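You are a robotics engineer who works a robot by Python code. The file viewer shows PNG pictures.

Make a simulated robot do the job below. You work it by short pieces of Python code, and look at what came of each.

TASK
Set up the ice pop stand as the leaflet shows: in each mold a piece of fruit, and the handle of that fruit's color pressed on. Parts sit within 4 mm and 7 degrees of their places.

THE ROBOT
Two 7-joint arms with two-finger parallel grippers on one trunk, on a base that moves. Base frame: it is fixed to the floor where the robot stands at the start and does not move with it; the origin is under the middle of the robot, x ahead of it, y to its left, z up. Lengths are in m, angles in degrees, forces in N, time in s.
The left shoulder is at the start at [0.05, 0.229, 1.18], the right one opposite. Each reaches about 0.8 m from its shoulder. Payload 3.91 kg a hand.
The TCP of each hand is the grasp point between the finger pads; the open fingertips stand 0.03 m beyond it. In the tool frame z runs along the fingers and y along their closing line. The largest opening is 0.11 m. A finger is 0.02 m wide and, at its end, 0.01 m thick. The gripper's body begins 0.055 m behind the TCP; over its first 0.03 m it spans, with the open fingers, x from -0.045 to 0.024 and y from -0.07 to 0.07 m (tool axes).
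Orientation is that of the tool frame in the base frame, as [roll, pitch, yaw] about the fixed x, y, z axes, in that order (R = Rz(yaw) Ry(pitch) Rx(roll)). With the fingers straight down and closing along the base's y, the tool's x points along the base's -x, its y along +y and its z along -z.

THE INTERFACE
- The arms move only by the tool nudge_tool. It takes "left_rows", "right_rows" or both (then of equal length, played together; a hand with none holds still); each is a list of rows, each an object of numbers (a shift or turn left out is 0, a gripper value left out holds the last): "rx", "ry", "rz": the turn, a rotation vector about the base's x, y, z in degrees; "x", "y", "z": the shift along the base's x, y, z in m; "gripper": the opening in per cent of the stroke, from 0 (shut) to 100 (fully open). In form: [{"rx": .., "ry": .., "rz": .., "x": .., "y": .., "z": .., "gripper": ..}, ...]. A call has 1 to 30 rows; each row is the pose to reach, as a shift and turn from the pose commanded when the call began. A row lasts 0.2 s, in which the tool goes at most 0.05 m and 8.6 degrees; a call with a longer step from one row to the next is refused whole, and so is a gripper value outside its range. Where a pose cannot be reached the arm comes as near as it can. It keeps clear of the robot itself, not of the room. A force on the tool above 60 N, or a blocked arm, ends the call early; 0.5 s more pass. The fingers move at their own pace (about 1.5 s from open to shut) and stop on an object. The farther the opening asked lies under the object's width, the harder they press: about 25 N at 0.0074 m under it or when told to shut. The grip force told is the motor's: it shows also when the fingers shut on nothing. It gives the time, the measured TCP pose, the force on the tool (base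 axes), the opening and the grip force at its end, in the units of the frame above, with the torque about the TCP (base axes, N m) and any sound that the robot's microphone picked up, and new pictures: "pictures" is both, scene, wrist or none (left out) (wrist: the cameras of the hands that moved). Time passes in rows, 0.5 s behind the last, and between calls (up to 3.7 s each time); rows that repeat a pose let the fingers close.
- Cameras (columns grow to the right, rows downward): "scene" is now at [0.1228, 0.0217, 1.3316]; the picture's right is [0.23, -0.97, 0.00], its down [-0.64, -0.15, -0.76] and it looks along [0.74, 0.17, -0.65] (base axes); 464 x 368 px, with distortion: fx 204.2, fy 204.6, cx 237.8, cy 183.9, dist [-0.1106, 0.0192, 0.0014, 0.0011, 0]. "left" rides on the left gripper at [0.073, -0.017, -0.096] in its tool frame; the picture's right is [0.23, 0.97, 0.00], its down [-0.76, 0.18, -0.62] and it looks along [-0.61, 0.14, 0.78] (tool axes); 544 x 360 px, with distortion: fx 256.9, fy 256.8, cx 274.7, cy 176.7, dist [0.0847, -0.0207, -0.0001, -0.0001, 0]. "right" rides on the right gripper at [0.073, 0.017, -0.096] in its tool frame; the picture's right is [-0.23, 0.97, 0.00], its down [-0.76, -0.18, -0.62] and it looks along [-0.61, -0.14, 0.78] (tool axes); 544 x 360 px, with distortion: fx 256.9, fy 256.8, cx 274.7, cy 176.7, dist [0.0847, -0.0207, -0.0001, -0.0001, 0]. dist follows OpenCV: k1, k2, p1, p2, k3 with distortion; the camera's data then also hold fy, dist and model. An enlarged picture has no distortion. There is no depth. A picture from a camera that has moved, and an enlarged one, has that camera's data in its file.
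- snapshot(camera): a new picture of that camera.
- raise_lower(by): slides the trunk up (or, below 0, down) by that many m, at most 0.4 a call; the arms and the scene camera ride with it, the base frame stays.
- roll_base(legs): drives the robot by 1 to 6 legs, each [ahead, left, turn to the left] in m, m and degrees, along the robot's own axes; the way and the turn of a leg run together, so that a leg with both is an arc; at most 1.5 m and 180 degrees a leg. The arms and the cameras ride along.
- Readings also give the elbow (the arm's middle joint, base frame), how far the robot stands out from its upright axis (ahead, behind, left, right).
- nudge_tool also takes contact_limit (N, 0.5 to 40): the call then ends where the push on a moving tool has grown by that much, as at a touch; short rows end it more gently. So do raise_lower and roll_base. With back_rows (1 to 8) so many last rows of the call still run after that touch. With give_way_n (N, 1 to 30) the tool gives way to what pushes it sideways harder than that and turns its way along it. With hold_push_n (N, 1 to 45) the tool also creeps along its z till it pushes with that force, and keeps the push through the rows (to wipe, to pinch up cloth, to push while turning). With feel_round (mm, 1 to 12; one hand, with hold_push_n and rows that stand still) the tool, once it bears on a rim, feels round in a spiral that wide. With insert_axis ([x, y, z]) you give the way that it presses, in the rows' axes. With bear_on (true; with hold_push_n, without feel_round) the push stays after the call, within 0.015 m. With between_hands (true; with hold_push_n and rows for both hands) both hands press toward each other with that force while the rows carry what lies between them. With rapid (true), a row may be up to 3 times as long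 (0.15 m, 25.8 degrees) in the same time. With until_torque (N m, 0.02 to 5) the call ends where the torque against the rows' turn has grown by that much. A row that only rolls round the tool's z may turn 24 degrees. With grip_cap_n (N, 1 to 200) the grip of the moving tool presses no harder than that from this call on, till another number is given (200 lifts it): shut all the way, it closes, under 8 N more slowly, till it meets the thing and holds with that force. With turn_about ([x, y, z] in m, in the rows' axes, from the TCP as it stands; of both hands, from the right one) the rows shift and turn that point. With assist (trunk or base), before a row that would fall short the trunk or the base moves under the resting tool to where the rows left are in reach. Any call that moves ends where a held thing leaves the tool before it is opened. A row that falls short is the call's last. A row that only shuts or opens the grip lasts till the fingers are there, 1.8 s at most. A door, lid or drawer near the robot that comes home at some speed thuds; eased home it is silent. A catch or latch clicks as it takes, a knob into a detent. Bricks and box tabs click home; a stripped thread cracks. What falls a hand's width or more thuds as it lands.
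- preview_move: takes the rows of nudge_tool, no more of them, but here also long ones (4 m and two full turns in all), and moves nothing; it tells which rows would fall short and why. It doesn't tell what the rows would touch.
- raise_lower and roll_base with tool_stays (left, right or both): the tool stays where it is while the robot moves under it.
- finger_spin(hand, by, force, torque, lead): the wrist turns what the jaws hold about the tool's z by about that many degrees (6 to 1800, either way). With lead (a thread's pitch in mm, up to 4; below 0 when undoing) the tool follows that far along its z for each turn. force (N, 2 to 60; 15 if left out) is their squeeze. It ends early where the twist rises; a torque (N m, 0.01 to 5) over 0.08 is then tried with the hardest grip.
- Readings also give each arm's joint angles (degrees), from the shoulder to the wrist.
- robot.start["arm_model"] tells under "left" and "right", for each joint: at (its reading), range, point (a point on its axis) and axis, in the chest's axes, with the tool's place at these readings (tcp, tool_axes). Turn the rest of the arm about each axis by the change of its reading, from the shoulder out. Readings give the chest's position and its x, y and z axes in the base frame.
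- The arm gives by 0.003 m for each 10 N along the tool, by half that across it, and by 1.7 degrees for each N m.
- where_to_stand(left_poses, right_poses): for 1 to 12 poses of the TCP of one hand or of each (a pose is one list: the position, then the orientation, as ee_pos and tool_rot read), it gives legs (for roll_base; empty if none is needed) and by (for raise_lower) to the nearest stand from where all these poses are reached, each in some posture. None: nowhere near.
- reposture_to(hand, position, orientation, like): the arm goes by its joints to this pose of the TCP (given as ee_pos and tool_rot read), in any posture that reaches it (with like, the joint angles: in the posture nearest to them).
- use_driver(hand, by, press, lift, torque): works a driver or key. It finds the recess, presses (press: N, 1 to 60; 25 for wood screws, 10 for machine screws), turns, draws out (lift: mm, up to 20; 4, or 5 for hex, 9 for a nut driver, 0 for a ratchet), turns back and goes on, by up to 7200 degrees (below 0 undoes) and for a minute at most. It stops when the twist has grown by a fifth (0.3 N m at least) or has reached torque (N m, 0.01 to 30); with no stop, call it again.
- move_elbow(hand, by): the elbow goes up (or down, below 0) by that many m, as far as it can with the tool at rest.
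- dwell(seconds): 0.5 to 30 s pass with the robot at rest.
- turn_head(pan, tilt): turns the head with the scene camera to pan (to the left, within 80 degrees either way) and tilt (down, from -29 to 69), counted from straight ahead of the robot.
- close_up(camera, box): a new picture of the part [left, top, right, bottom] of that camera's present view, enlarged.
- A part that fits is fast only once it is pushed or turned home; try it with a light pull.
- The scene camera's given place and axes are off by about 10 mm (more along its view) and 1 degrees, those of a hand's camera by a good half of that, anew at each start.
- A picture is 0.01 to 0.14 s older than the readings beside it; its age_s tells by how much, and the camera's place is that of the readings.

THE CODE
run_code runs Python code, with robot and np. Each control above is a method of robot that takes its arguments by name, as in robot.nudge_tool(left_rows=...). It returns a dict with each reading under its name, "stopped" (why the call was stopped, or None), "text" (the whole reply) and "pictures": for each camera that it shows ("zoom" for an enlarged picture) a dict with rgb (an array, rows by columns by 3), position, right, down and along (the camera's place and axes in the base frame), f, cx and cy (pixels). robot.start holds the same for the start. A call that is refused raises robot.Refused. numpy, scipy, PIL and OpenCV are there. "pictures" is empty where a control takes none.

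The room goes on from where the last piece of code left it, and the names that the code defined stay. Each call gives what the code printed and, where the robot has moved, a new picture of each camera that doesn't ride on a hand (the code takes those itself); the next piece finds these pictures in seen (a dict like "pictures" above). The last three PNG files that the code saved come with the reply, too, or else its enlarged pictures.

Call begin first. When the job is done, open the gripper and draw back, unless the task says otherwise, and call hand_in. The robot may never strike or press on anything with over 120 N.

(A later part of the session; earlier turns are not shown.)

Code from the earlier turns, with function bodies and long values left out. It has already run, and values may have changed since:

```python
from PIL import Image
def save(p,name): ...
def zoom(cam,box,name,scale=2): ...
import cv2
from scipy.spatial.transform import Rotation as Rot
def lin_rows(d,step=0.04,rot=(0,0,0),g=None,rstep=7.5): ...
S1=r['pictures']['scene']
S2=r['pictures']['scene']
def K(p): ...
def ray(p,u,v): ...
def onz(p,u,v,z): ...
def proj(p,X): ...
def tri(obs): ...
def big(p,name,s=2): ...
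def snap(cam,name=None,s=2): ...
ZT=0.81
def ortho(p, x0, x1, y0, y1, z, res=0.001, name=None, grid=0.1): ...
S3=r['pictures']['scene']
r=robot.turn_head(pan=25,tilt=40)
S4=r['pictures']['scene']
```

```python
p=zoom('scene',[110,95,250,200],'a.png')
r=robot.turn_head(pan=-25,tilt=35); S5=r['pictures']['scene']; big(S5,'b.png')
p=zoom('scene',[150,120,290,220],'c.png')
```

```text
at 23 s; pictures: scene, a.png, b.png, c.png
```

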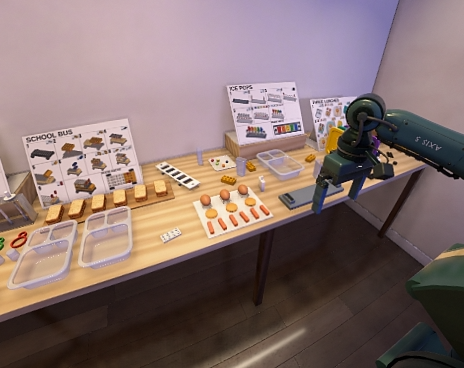

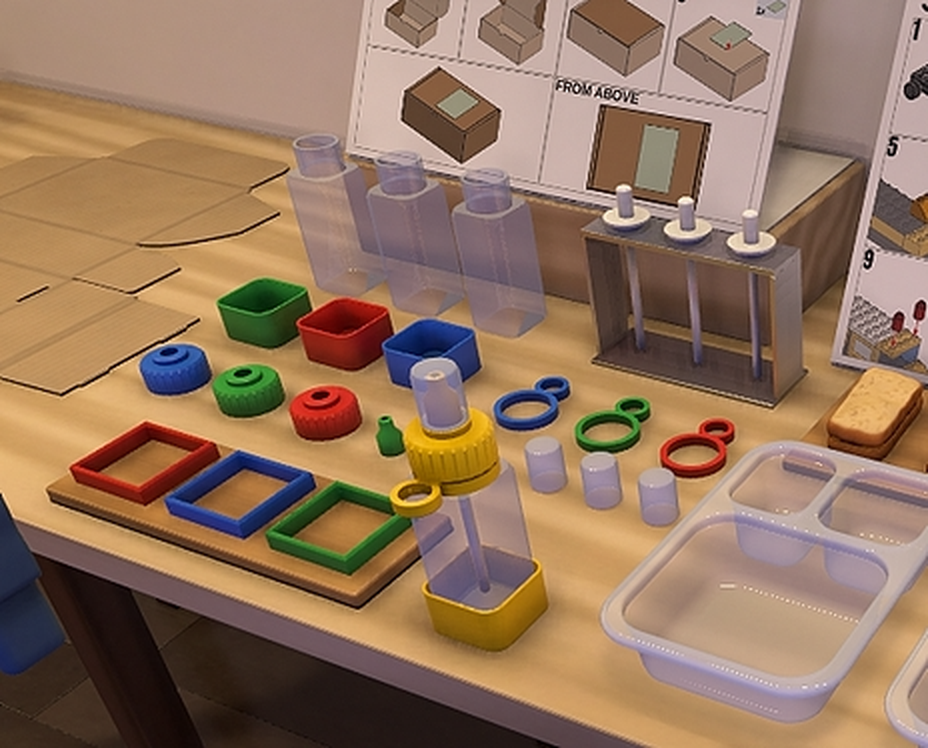

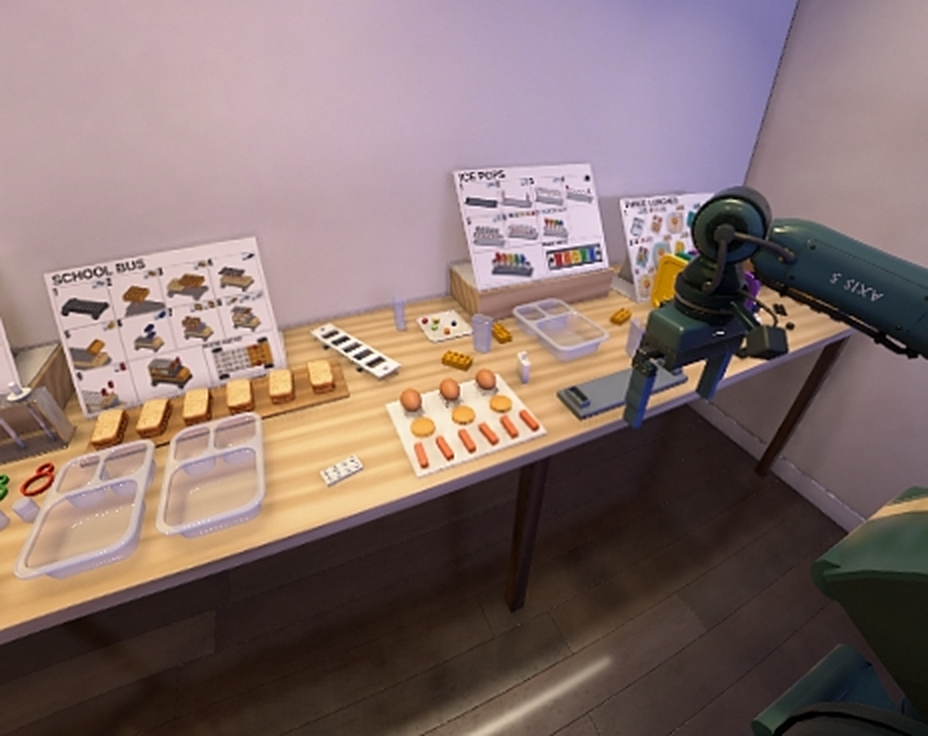

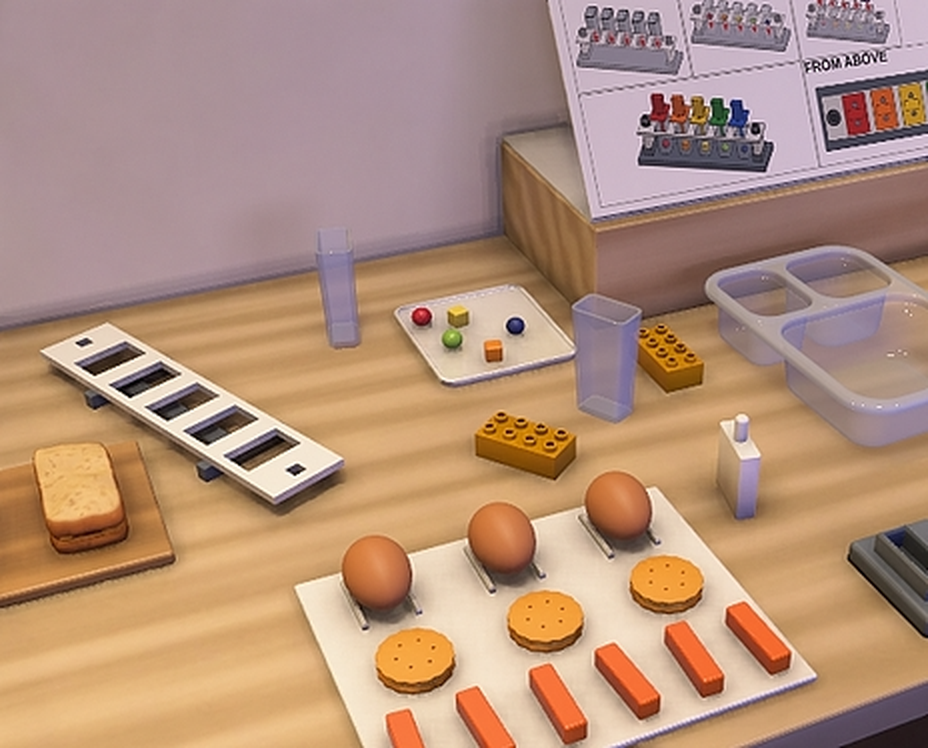

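```python
robot.turn_head(pan=15,tilt=38)
r=robot.roll_base(legs=[[0.0,0.9,0]]); print(r['robot x, y, heading'],r['stopped'])
S6=r['pictures']['scene']; big(S6,'a.png')
p=zoom('scene',[80,90,260,230],'b.png')
p=zoom('scene',[230,110,410,250],'c.png')
```

```text
[-0.1821, 1.8004, 6.8] None
at 33 s; pictures: scene, a.png, b.png, c.png
```

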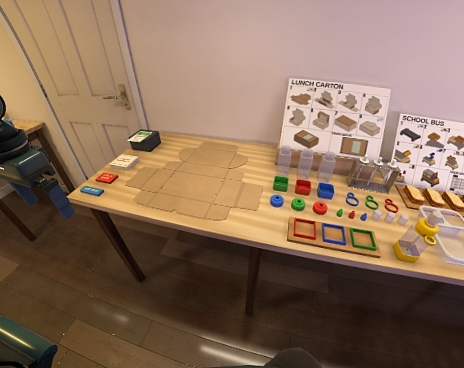

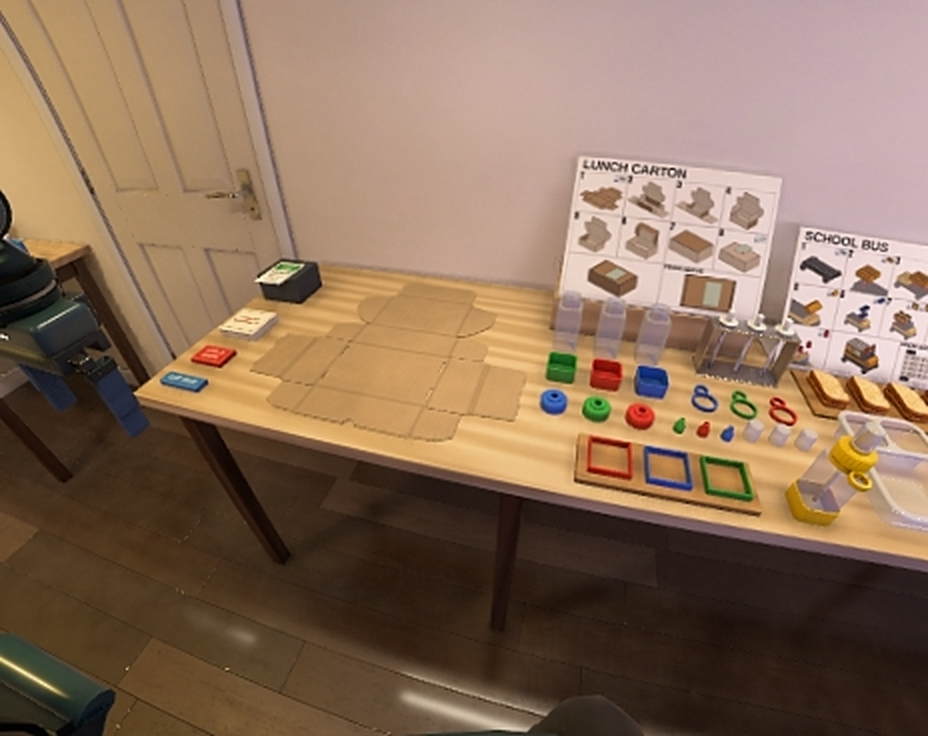

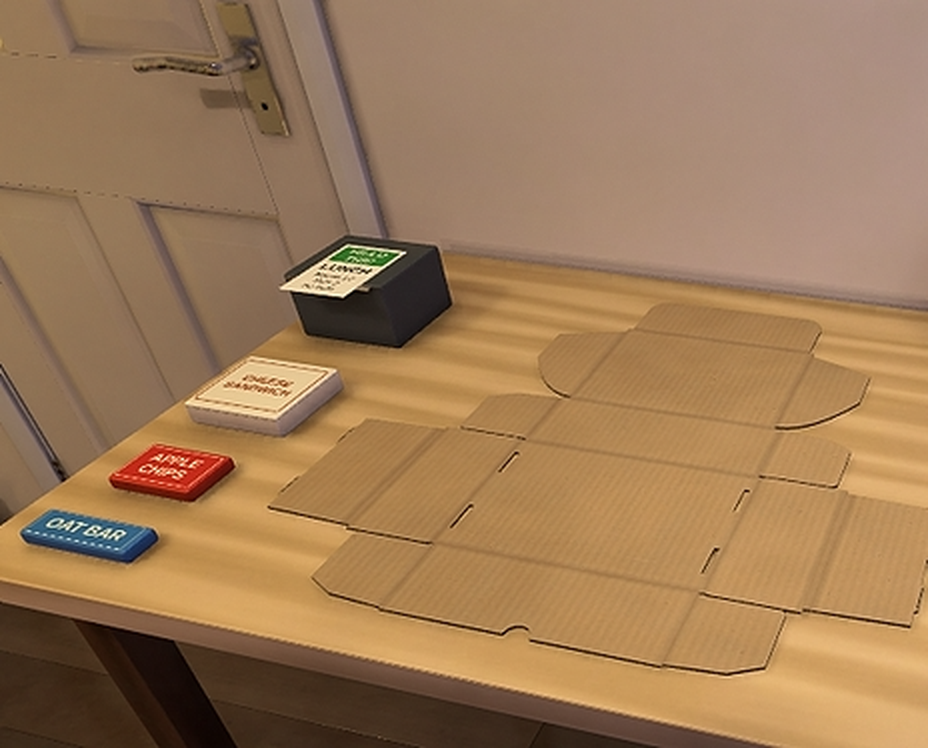

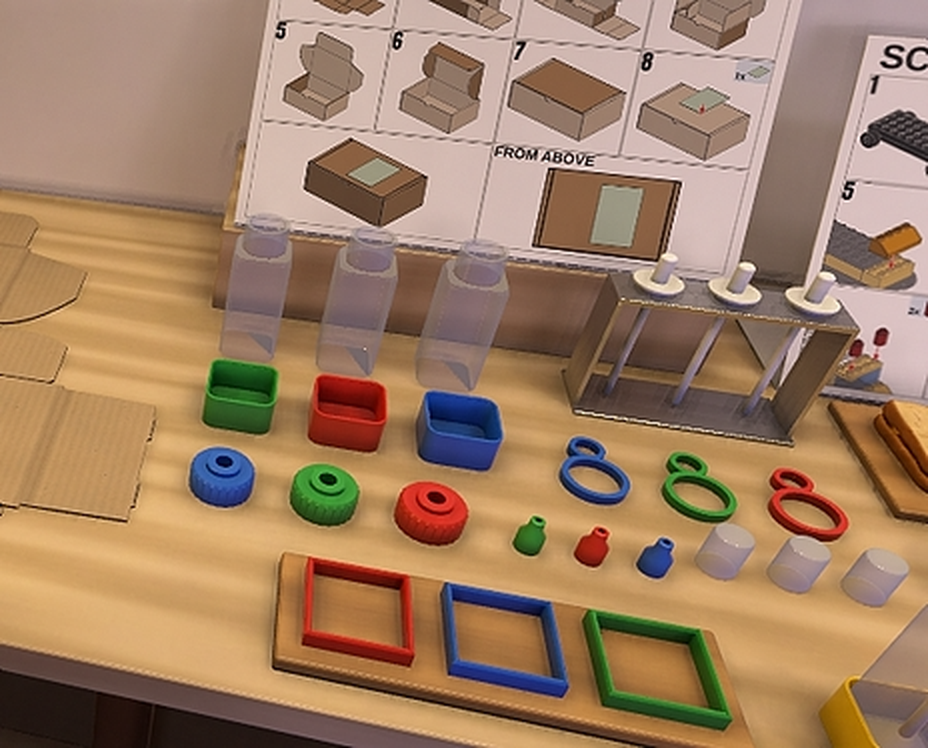

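```python
robot.turn_head(pan=-15,tilt=38)
r=robot.raise_lower(by=0.1); print(r['chest position'])
r=robot.roll_base(legs=[[0.0,-1.4,0.4]]); print(r['robot x, y, heading'],r['stopped'])
S7=r['pictures']['scene']; big(S7,'a.png')
p=zoom('scene',[200,110,400,250],'b.png')
p=zoom('scene',[60,130,260,270],'c.png')
```

```text
[-0.1793, 1.7987, 1.2776]
[-0.0184, 0.4122, 6.6] None
at 48 s; pictures: scene, a.png, b.png, c.png
```

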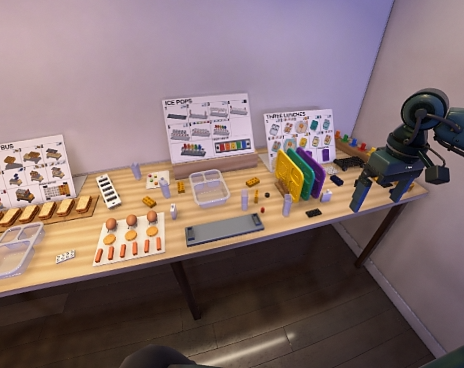

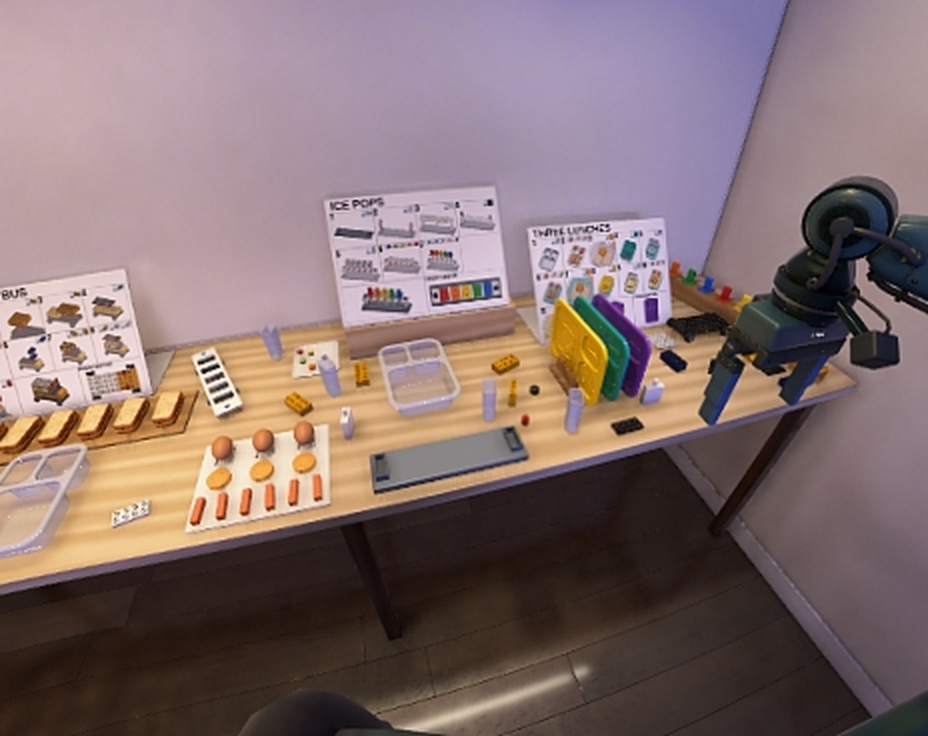

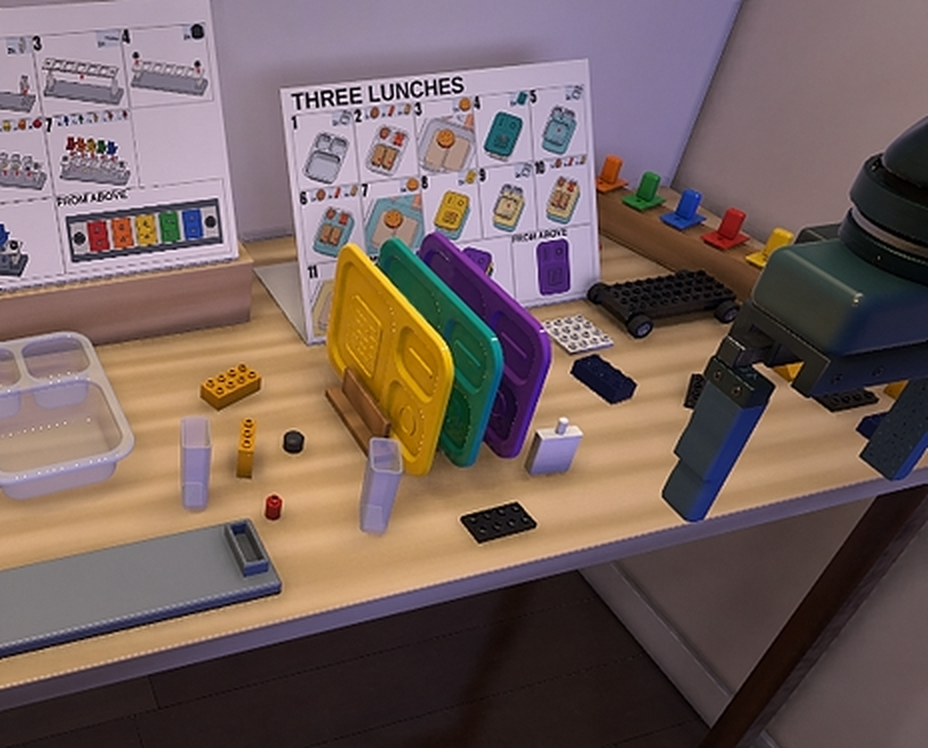

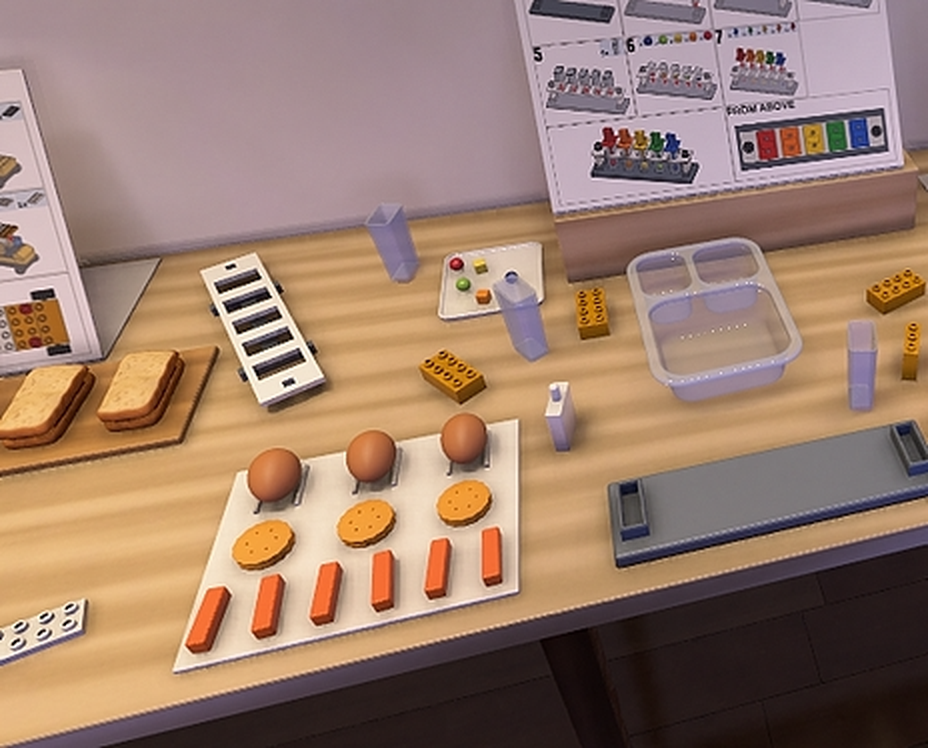

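```python
r=robot.turn_head(pan=80,tilt=15); big(r['pictures']['scene'],'a.png')
p=zoom('scene',[0,120,200,300],'b.png')
r=robot.turn_head(pan=-80,tilt=20); big(r['pictures']['scene'],'c.png')
```

```text
at 53 s; pictures: scene, a.png, b.png, c.png
```

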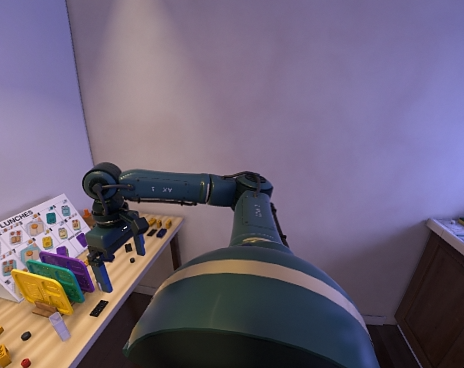

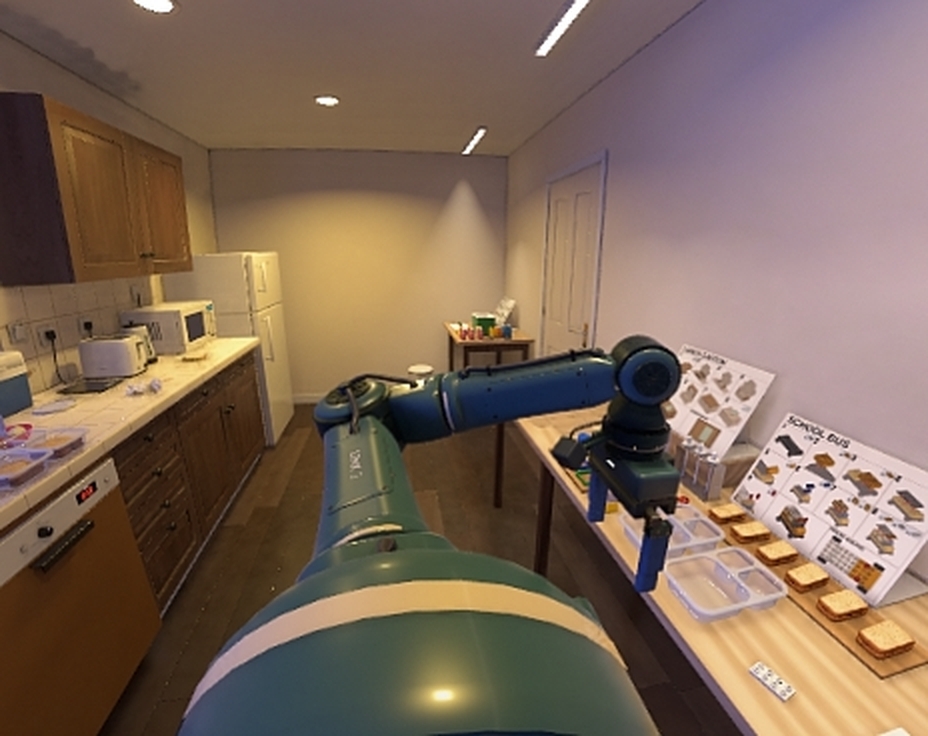

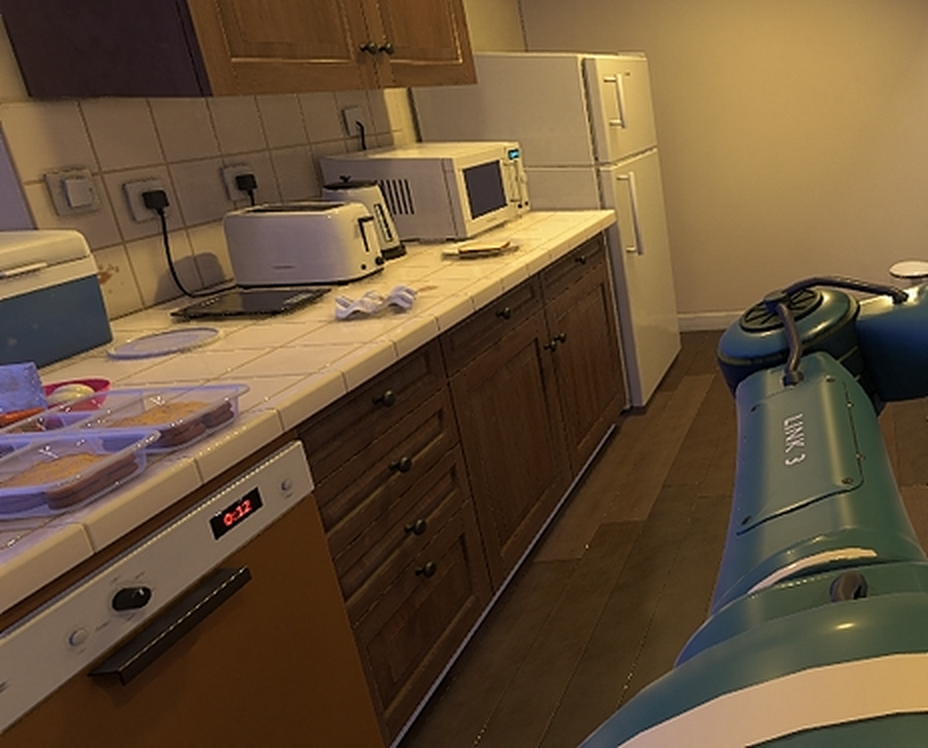

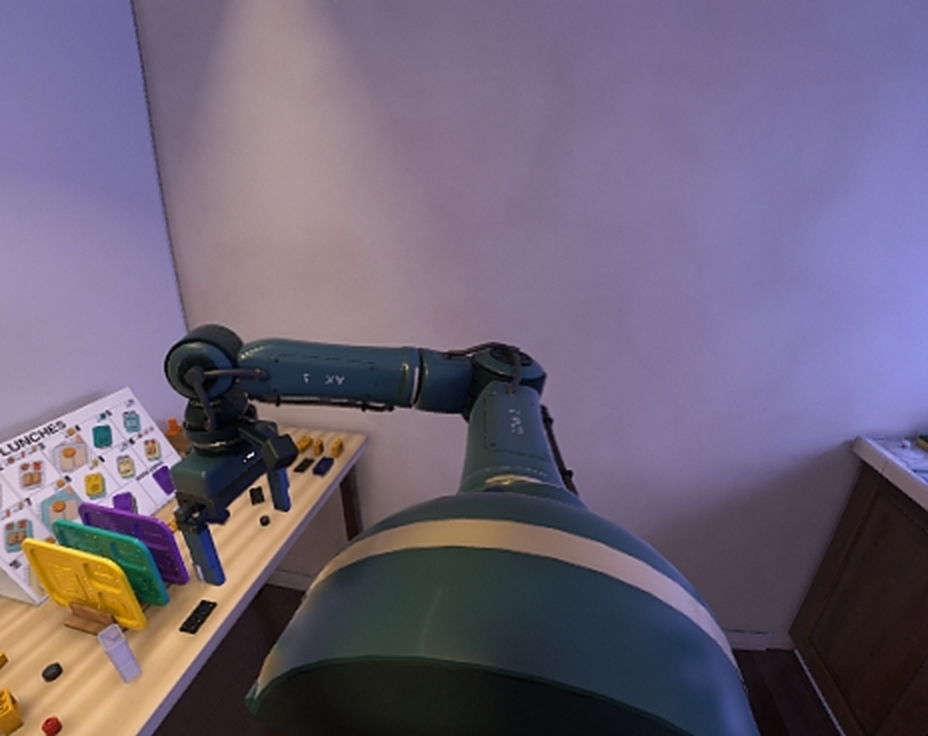

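```python
r=robot.turn_head(pan=80,tilt=15)
p=zoom('scene',[205,135,285,195],'a.png')
robot.turn_head(pan=0,tilt=40)
TH=np.radians(7.2)
U=np.array([np.cos(TH),np.sin(TH),0]);V=np.array([-np.sin(TH),np.cos(TH),0]);Z=np.array([0,0,1.])
def W(u,v,z=0): return u*U+v*V+z*Z
def T(X): X=np.array(X,float); return np.stack([X@U,X@V,X@Z],-1)
r=robot.nudge_tool(right_rows=lin_rows(W(-0.03,0.15,0.0))); print(r['stands out'],r['right_elbow'],r['robot x, y, heading'])
r=robot.roll_base(legs=[[0.1,-0.45,0.5]]); print(r['text'])
S8=r['pictures']['scene']; big(S8,'b.png')
```

```text
[0.372, 0.295, 0.593, 0.578] [0.2101, -0.0738, 1.2552] [-0.0184, 0.4123, 6.6]
clock: 63.2
left_ee_pos: [0.362, 0.4762, 1.1711]
left_tool_rot: [-179.9, 0.0, -173.9]
left_ft_force: [-0.6, -1.2, 0.1]
left_ft_torque: [0.01, 0.02, 0.04]
left_finger_gap: 0.1098
left_grasp_force: 0.1
left_joint angles: [84.6, 103.0, -69.0, 118.2, 98.7, -103.2, 16.5]
left_elbow: [0.0734, 0.5108, 1.2893]
right_ee_pos: [0.4835, -0.2507, 1.1446]
right_tool_rot: [-180.0, 0.0, -173.9]
right_ft_force: [0.9, 0.0, -0.6]
right_ft_torque: [-0.02, -0.02, 0.01]
right_finger_gap: 0.1101
right_grasp_force: 0.0
right_joint angles: [76.0, 69.2, -61.7, 132.0, -83.5, 104.6, -117.6]
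right_elbow: [0.3579, -0.5133, 1.2584]
trunk travel left (down, up): [-0.498, 0.005]
robot x, y, heading: [0.1275, -0.0209, 6.3]
stands out: [0.374, 0.295, 0.593, 0.579]
chest position: [0.13, -0.0225, 1.278]
chest axes: [[0.9941, 0.1081, -0.0006], [-0.1081, 0.9941, 0.0005], [0.0007, -0.0004, 1.0]]
head pan, tilt: [0.1, 39.9]
at 63 s; pictures: scene, a.png, b.png
```

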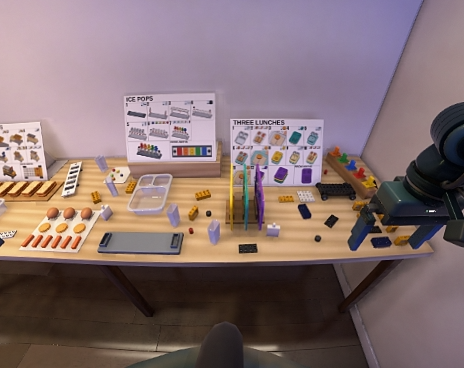

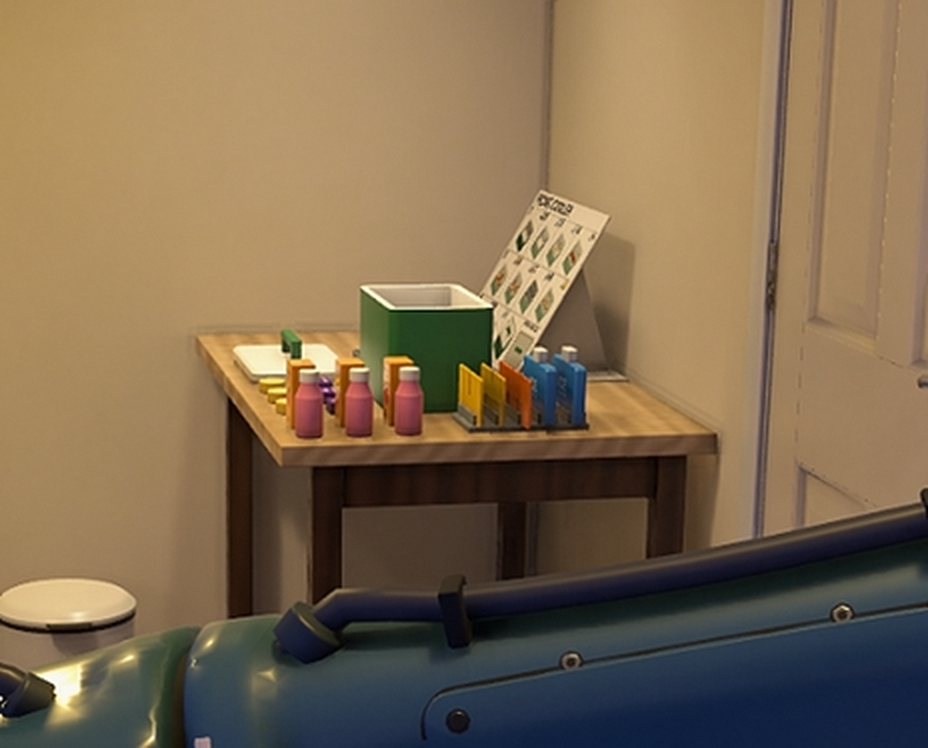

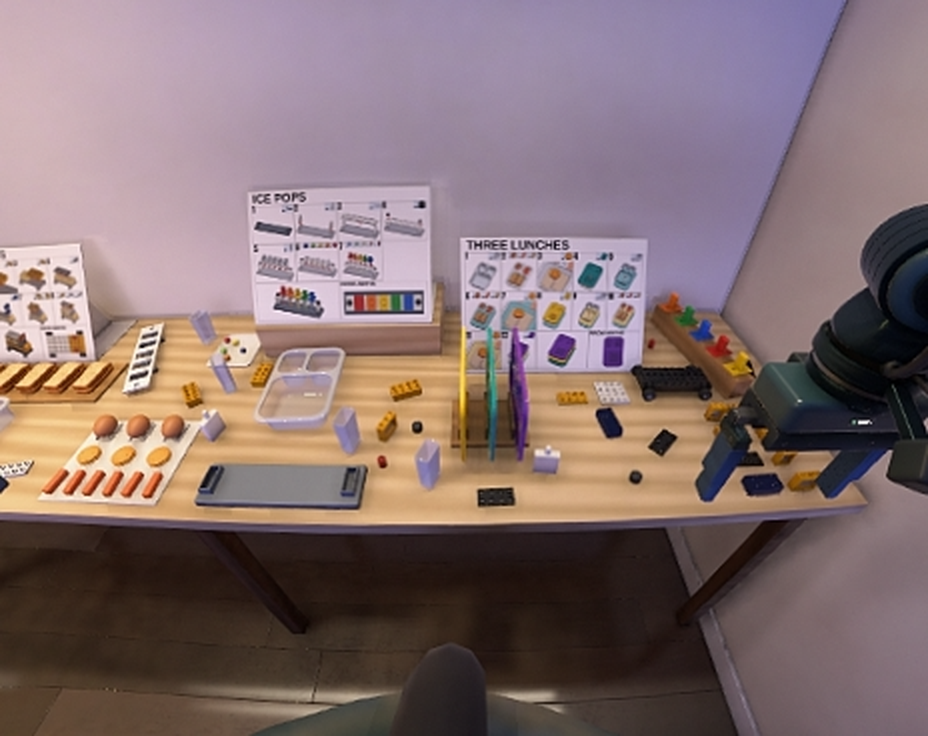

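```python
p=zoom('scene',[200,150,300,250],'a.png')
p=zoom('scene',[300,130,390,210],'b.png')
p=zoom('scene',[60,145,180,225],'c.png')
```

```text
at 63 s; pictures: a.png, b.png, c.png
```

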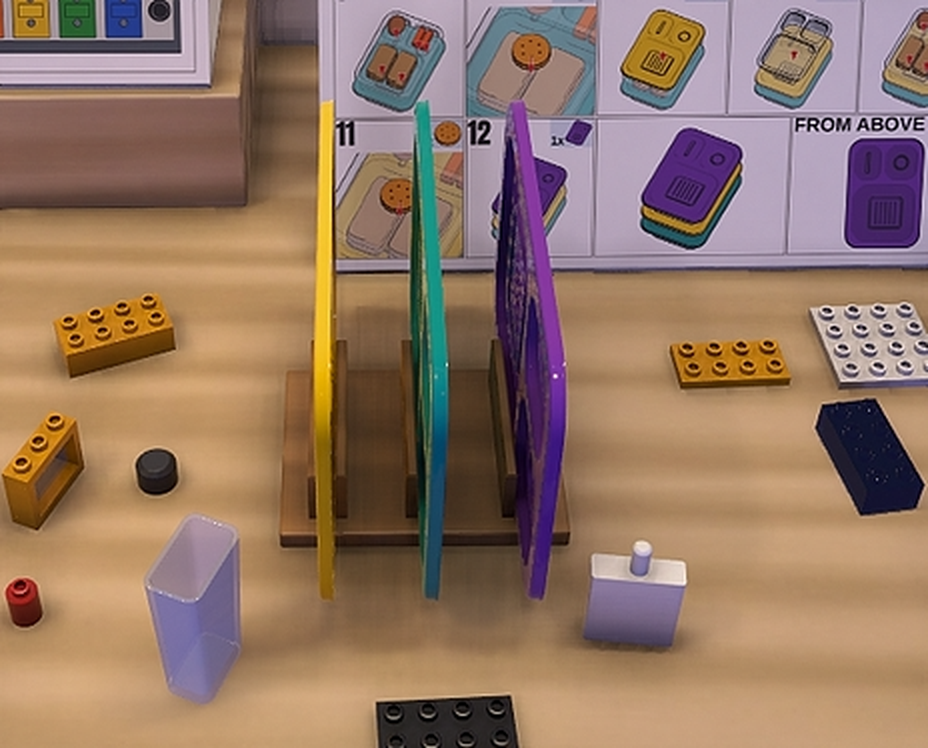

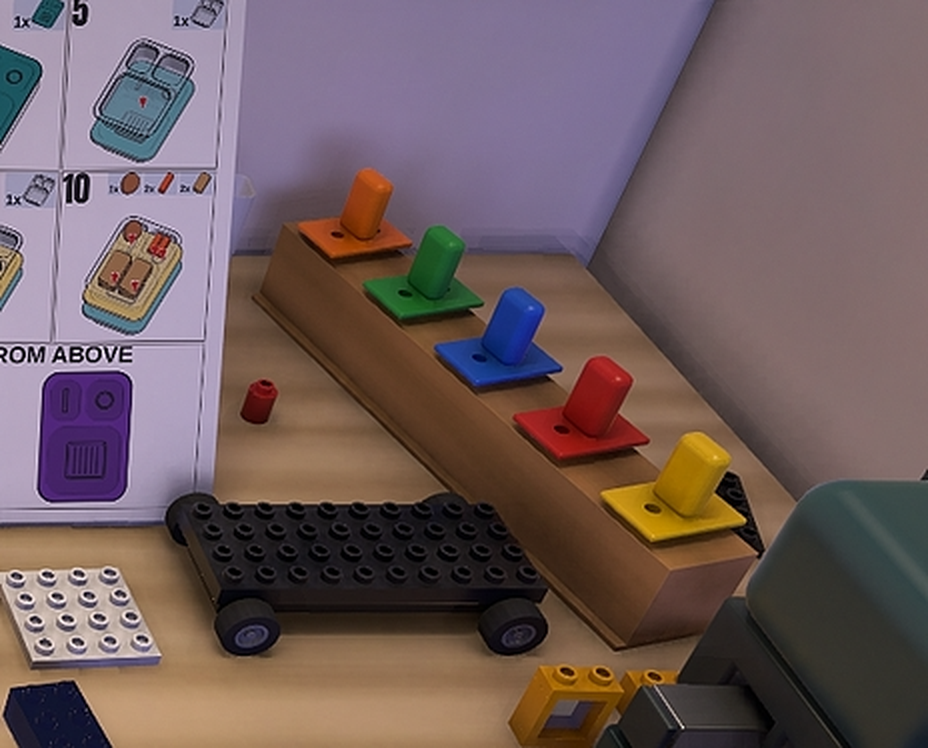

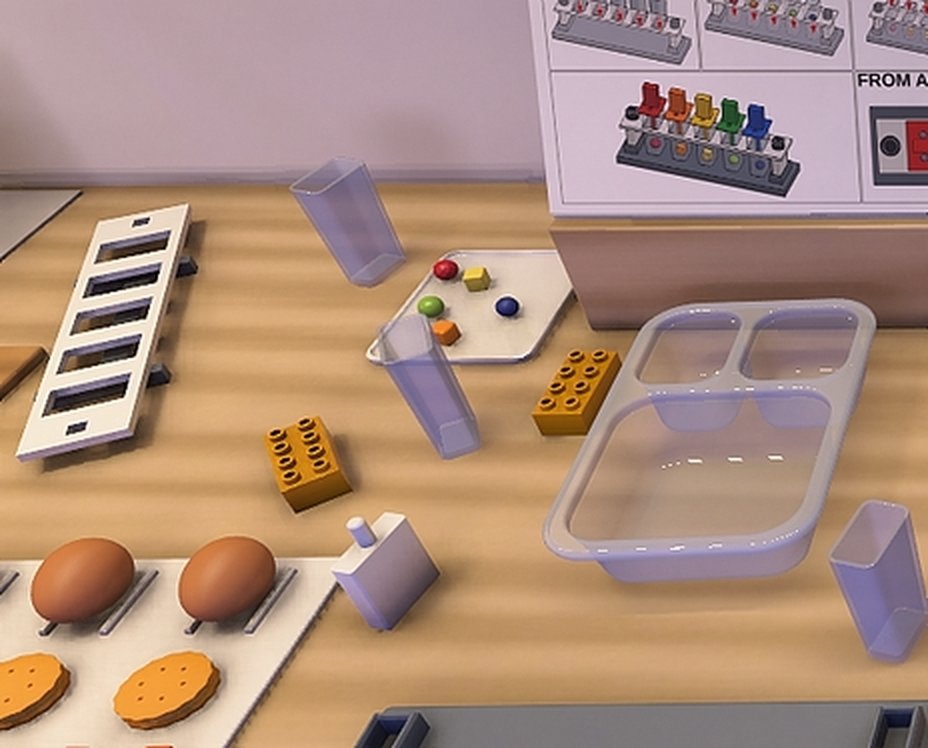

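```python
ST={}
def upd(r):
    global last
    last=r
    for k,v in r.items():
        if k not in('text','pictures'): ST[k]=v
    return r
upd(r)
def Rof(h): return Rot.from_euler('xyz',ST[h+'_tool_rot'],degrees=True)
def Pof(h): return np.array(ST[h+'_ee_pos'])
rows=lin_rows(W(-0.05,0.08,-0.05),rot=(0,0,-90))
print(robot.preview_move(left_rows=rows)['text'])
r=upd(robot.nudge_tool(left_rows=rows))
rows=lin_rows(W(0,-0.03,0),rot=-U*20)
print(robot.preview_move(left_rows=rows)['text'])
r=upd(robot.nudge_tool(left_rows=rows,pictures='wrist'));print(r['text'])
L1=r['pictures']['left'];big(L1,'a.png')
```

```text
every row is in reach
every row is in reach
clock: 67.6
left_ee_pos: [0.3042, 0.5205, 1.1188]
left_tool_rot: [179.7, 19.9, 95.8]
left_ft_force: [0.0, 0.9, -0.5]
left_ft_torque: [-0.01, -0.02, 0.05]
left_finger_gap: 0.1098
left_grasp_force: 0.0
left_joint angles: [83.2, 115.0, -81.2, 105.6, 113.2, -94.4, -98.2]
left_elbow: [0.0116, 0.4863, 1.2869]
right_ee_pos: [0.4831, -0.2505, 1.1433]
right_tool_rot: [-180.0, 0.0, -173.9]
right_ft_force: [-0.4, 0.1, -0.3]
right_ft_torque: [0.01, 0.02, -0.01]
right_finger_gap: 0.1101
right_grasp_force: 0.0
right_joint angles: [78.3, 69.1, -62.8, 131.7, -82.2, 104.9, -117.4]
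right_elbow: [0.3599, -0.5169, 1.2521]
left joints allow a turn about the tool's z of: [70.0, -310.0]
trunk travel left (down, up): [-0.491, 0.012]
robot x, y, heading: [0.1274, -0.0207, 6.3]
stands out: [0.373, 0.295, 0.654, 0.579]
chest position: [0.1295, -0.0225, 1.2707]
chest axes: [[0.9941, 0.1081, 0.0], [-0.1081, 0.9941, 0.0], [0.0, 0.0, 1.0]]
head pan, tilt: [0.1, 39.9]
at 68 s; pictures: scene, a.png
```

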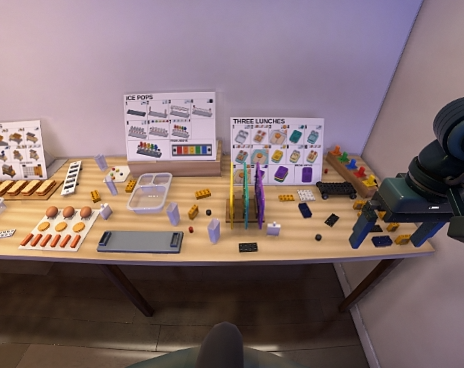

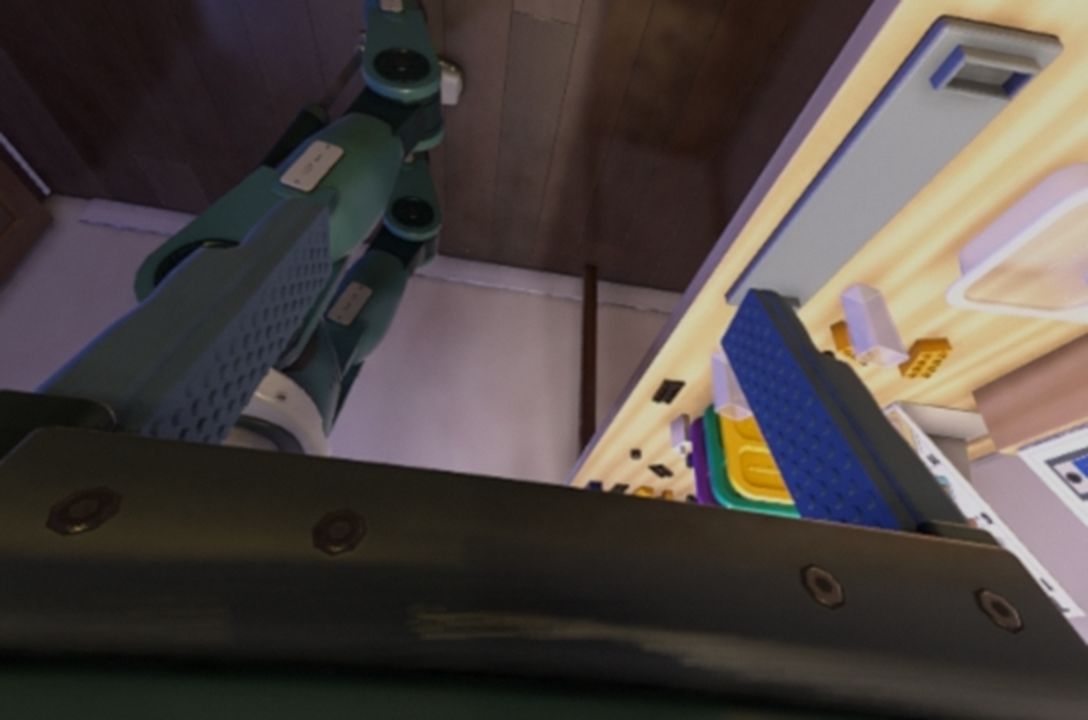

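```python
r=upd(robot.nudge_tool(left_rows=lin_rows(W(-0.03,-0.03,0),rot=-U*25),pictures='wrist'))
L2=r['pictures']['left'];big(L2,'a.png')
def side(p,dv,name):
    c=np.array(ST['chest position']);ax=np.array(ST['chest axes'])
    res=0.002
    us=np.arange(-0.4,0.7,res);zs=np.arange(1.4,0,-res)
    Uu,Zz=np.meshgrid(us,zs)
    P=np.array([c[0],c[1],0])+Uu.reshape(-1,1)*ax[0]+dv*ax[1]+Zz.reshape(-1,1)*Z
    uv=proj(p,P).astype('f4')
    im=cv2.remap(p['rgb'],uv[:,0].reshape(Uu.shape),uv[:,1].reshape(Uu.shape),cv2.INTER_LINEAR)
    im=np.clip(255*(im/255.)**0.6,0,255).astype('u1')
    for u in np.arange(-0.4,0.7,0.1):
        x=int((u+0.4)/res);cv2.line(im,(x,0),(x,im.shape[0]),(0,255,0),1);cv2.putText(im,'%.1f'%u,(x+2,12),0,.4,(255,255,0))
    for z in np.arange(0,1.4,0.1):
        y=int((1.4-z)/res);cv2.line(im,(0,y),(im.shape[1],y),(0,255,0),1);cv2.putText(im,'%.1f'%z,(2,y-2),0,.4,(255,255,0))
    Image.fromarray(im).save(name)
side(L2,0.08,'b.png');side(L1,0.1,'c.png')
```

```text
at 69 s; pictures: scene, a.png, b.png, c.png
```

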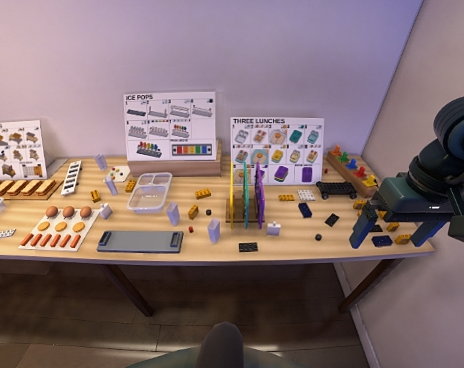

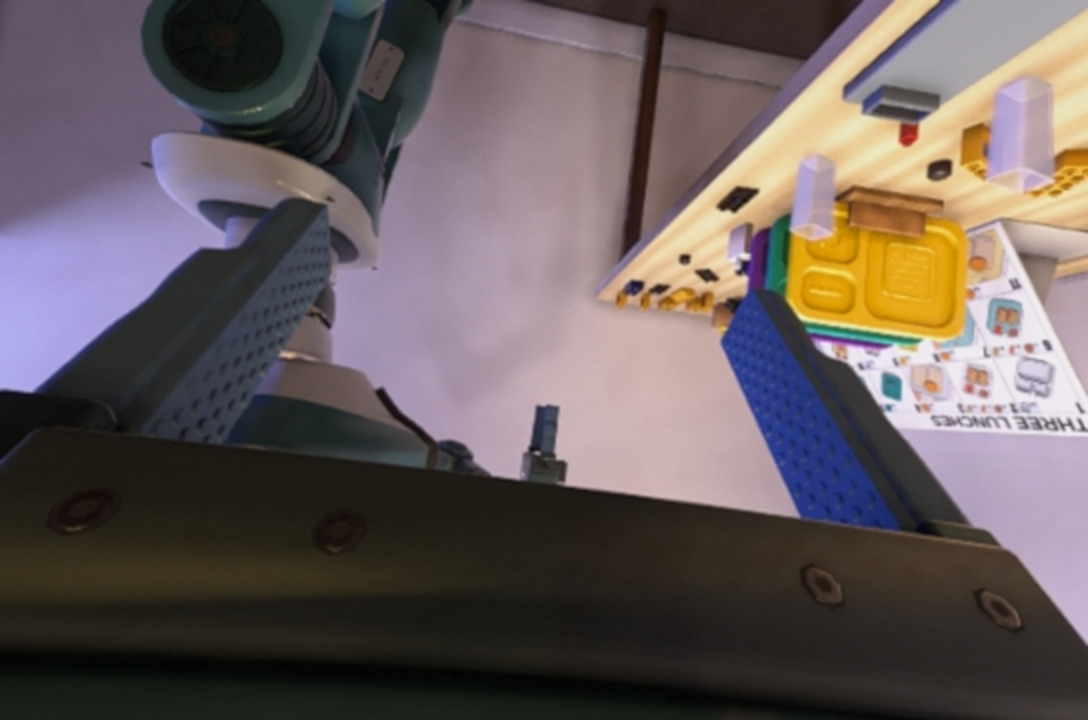

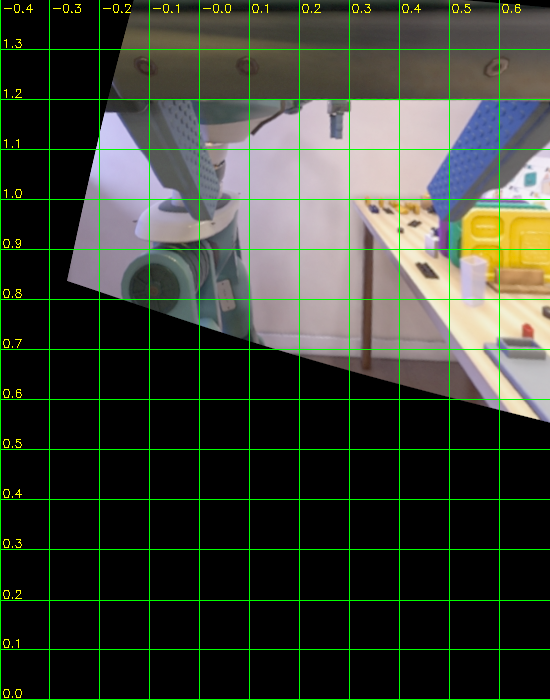

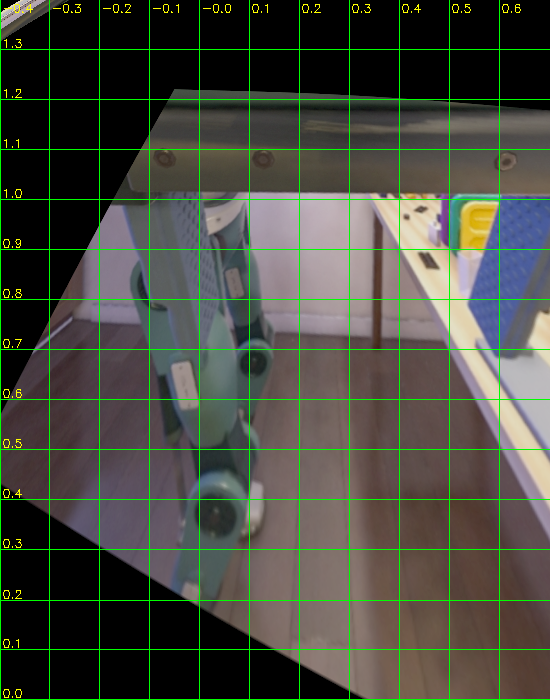

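```python
import time
def Rdown(yaw=0,lean=0,about=None):
    # yaw: degrees, relative to table frame (0: camera toward robot, closing along v). lean: fingers swing toward +u (or about given axis)
    R=Rot.from_euler('z',np.degrees(TH)+yaw,degrees=True)*Rot.from_euler('xyz',[180,0,180],degrees=True)
    if lean: R=Rot.from_rotvec((-V if about is None else np.array(about))*np.radians(lean))*R
    return R
def plan(h,pos=None,R=None,step=0.04,rstep=7.5,g=None,via_rot=None):
    d=np.zeros(3) if pos is None else np.array(pos)-Pof(h)
    rv=np.zeros(3) if R is None else (R*Rof(h).inv()).as_rotvec(degrees=True)
    return lin_rows(d,step,rv,g,rstep)
def goto(h,pos=None,R=None,step=0.04,rstep=7.5,g=None,check=True,hold=1,**kw):
    rows=plan(h,pos,R,step,rstep,g)
    if len(rows)>29: raise Exception('too many rows %d'%len(rows))
    if check:
        t=robot.preview_move(**{h+'_rows':rows})['text']
        if not t.startswith('every row is in reach'): print('PREVIEW:',t); raise Exception('unreachable')
    rows=rows+[rows[-1]]*min(hold,30-len(rows))
    r=upd(robot.nudge_tool(**{h+'_rows':rows},**kw))
    if r['stopped']: print('STOPPED',r['stopped'])
    if pos is not None:
        e=Pof(h)-np.array(pos)
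        if np.linalg.norm(e)>0.003: print('err',T(e))
    return r
def st(h):
    R=Rof(h).as_matrix()
    print(h,'uvz',T(Pof(h)),'z',T(R[:,2]).round(3),'y',T(R[:,1]).round(3),'F',T(ST[h+'_ft_force']).round(1),'gap',ST[h+'_finger_gap'],'gf',ST[h+'_grasp_force'],'q',ST[h+'_joint angles'],'elb',T(ST[h+'_elbow']).round(3))
def base():
    b=ST['robot x, y, heading'];print('base uv',T([b[0],b[1],0])[:2],'hd',round(b[2]-np.degrees(TH),2),'chest z',ST['chest position'][2],'out',ST['stands out'])
def orthoT(p,u0,u1,v0,v1,z,res=0.001,name=None,grid=0.1):
    q=dict(p)
    for k in('position','right','down','along'): q[k]=T(p[k])
    return ortho(q,u0,u1,v0,v1,z,res,name,grid)
goto('left',Pof('left')+W(0.05,0,0.03),Rdown(-90))
goto('left',W(0.47,0.3,1.14),Rdown(0));st('left');st('right');base()
S8=snap('scene')
orthoT(S8,0.5,1.35,-0.9,1.0,0.81,0.0015,'a.png')
```

```text
left uvz [0.4696 0.2988 1.1407] z [ 0.003 -0.    -1.   ] y [ 0.  1. -0.] F [ 0.1  0.6 -0.1] gap 0.1098 gf 0.1 q [73.0, 81.4, -60.3, 125.5, 95.5, -101.8, 45.0] elb [0.25  0.494 1.268]
right uvz [ 0.4478 -0.309   1.1433] z [-0. -0. -1.] y [ 0.019  1.    -0.   ] F [ 0.8 -0.3 -0.2] gap 0.1101 gf 0.1 q [77.6, 69.4, -63.2, 131.9, -83.0, 104.2, -117.6] elb [ 0.292 -0.556  1.259]
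base uv [ 0.1238 -0.0365] hd -0.9 chest z 1.2762 out [0.386, 0.295, 0.598, 0.579]
at 74 s; pictures: scene, a.png
```

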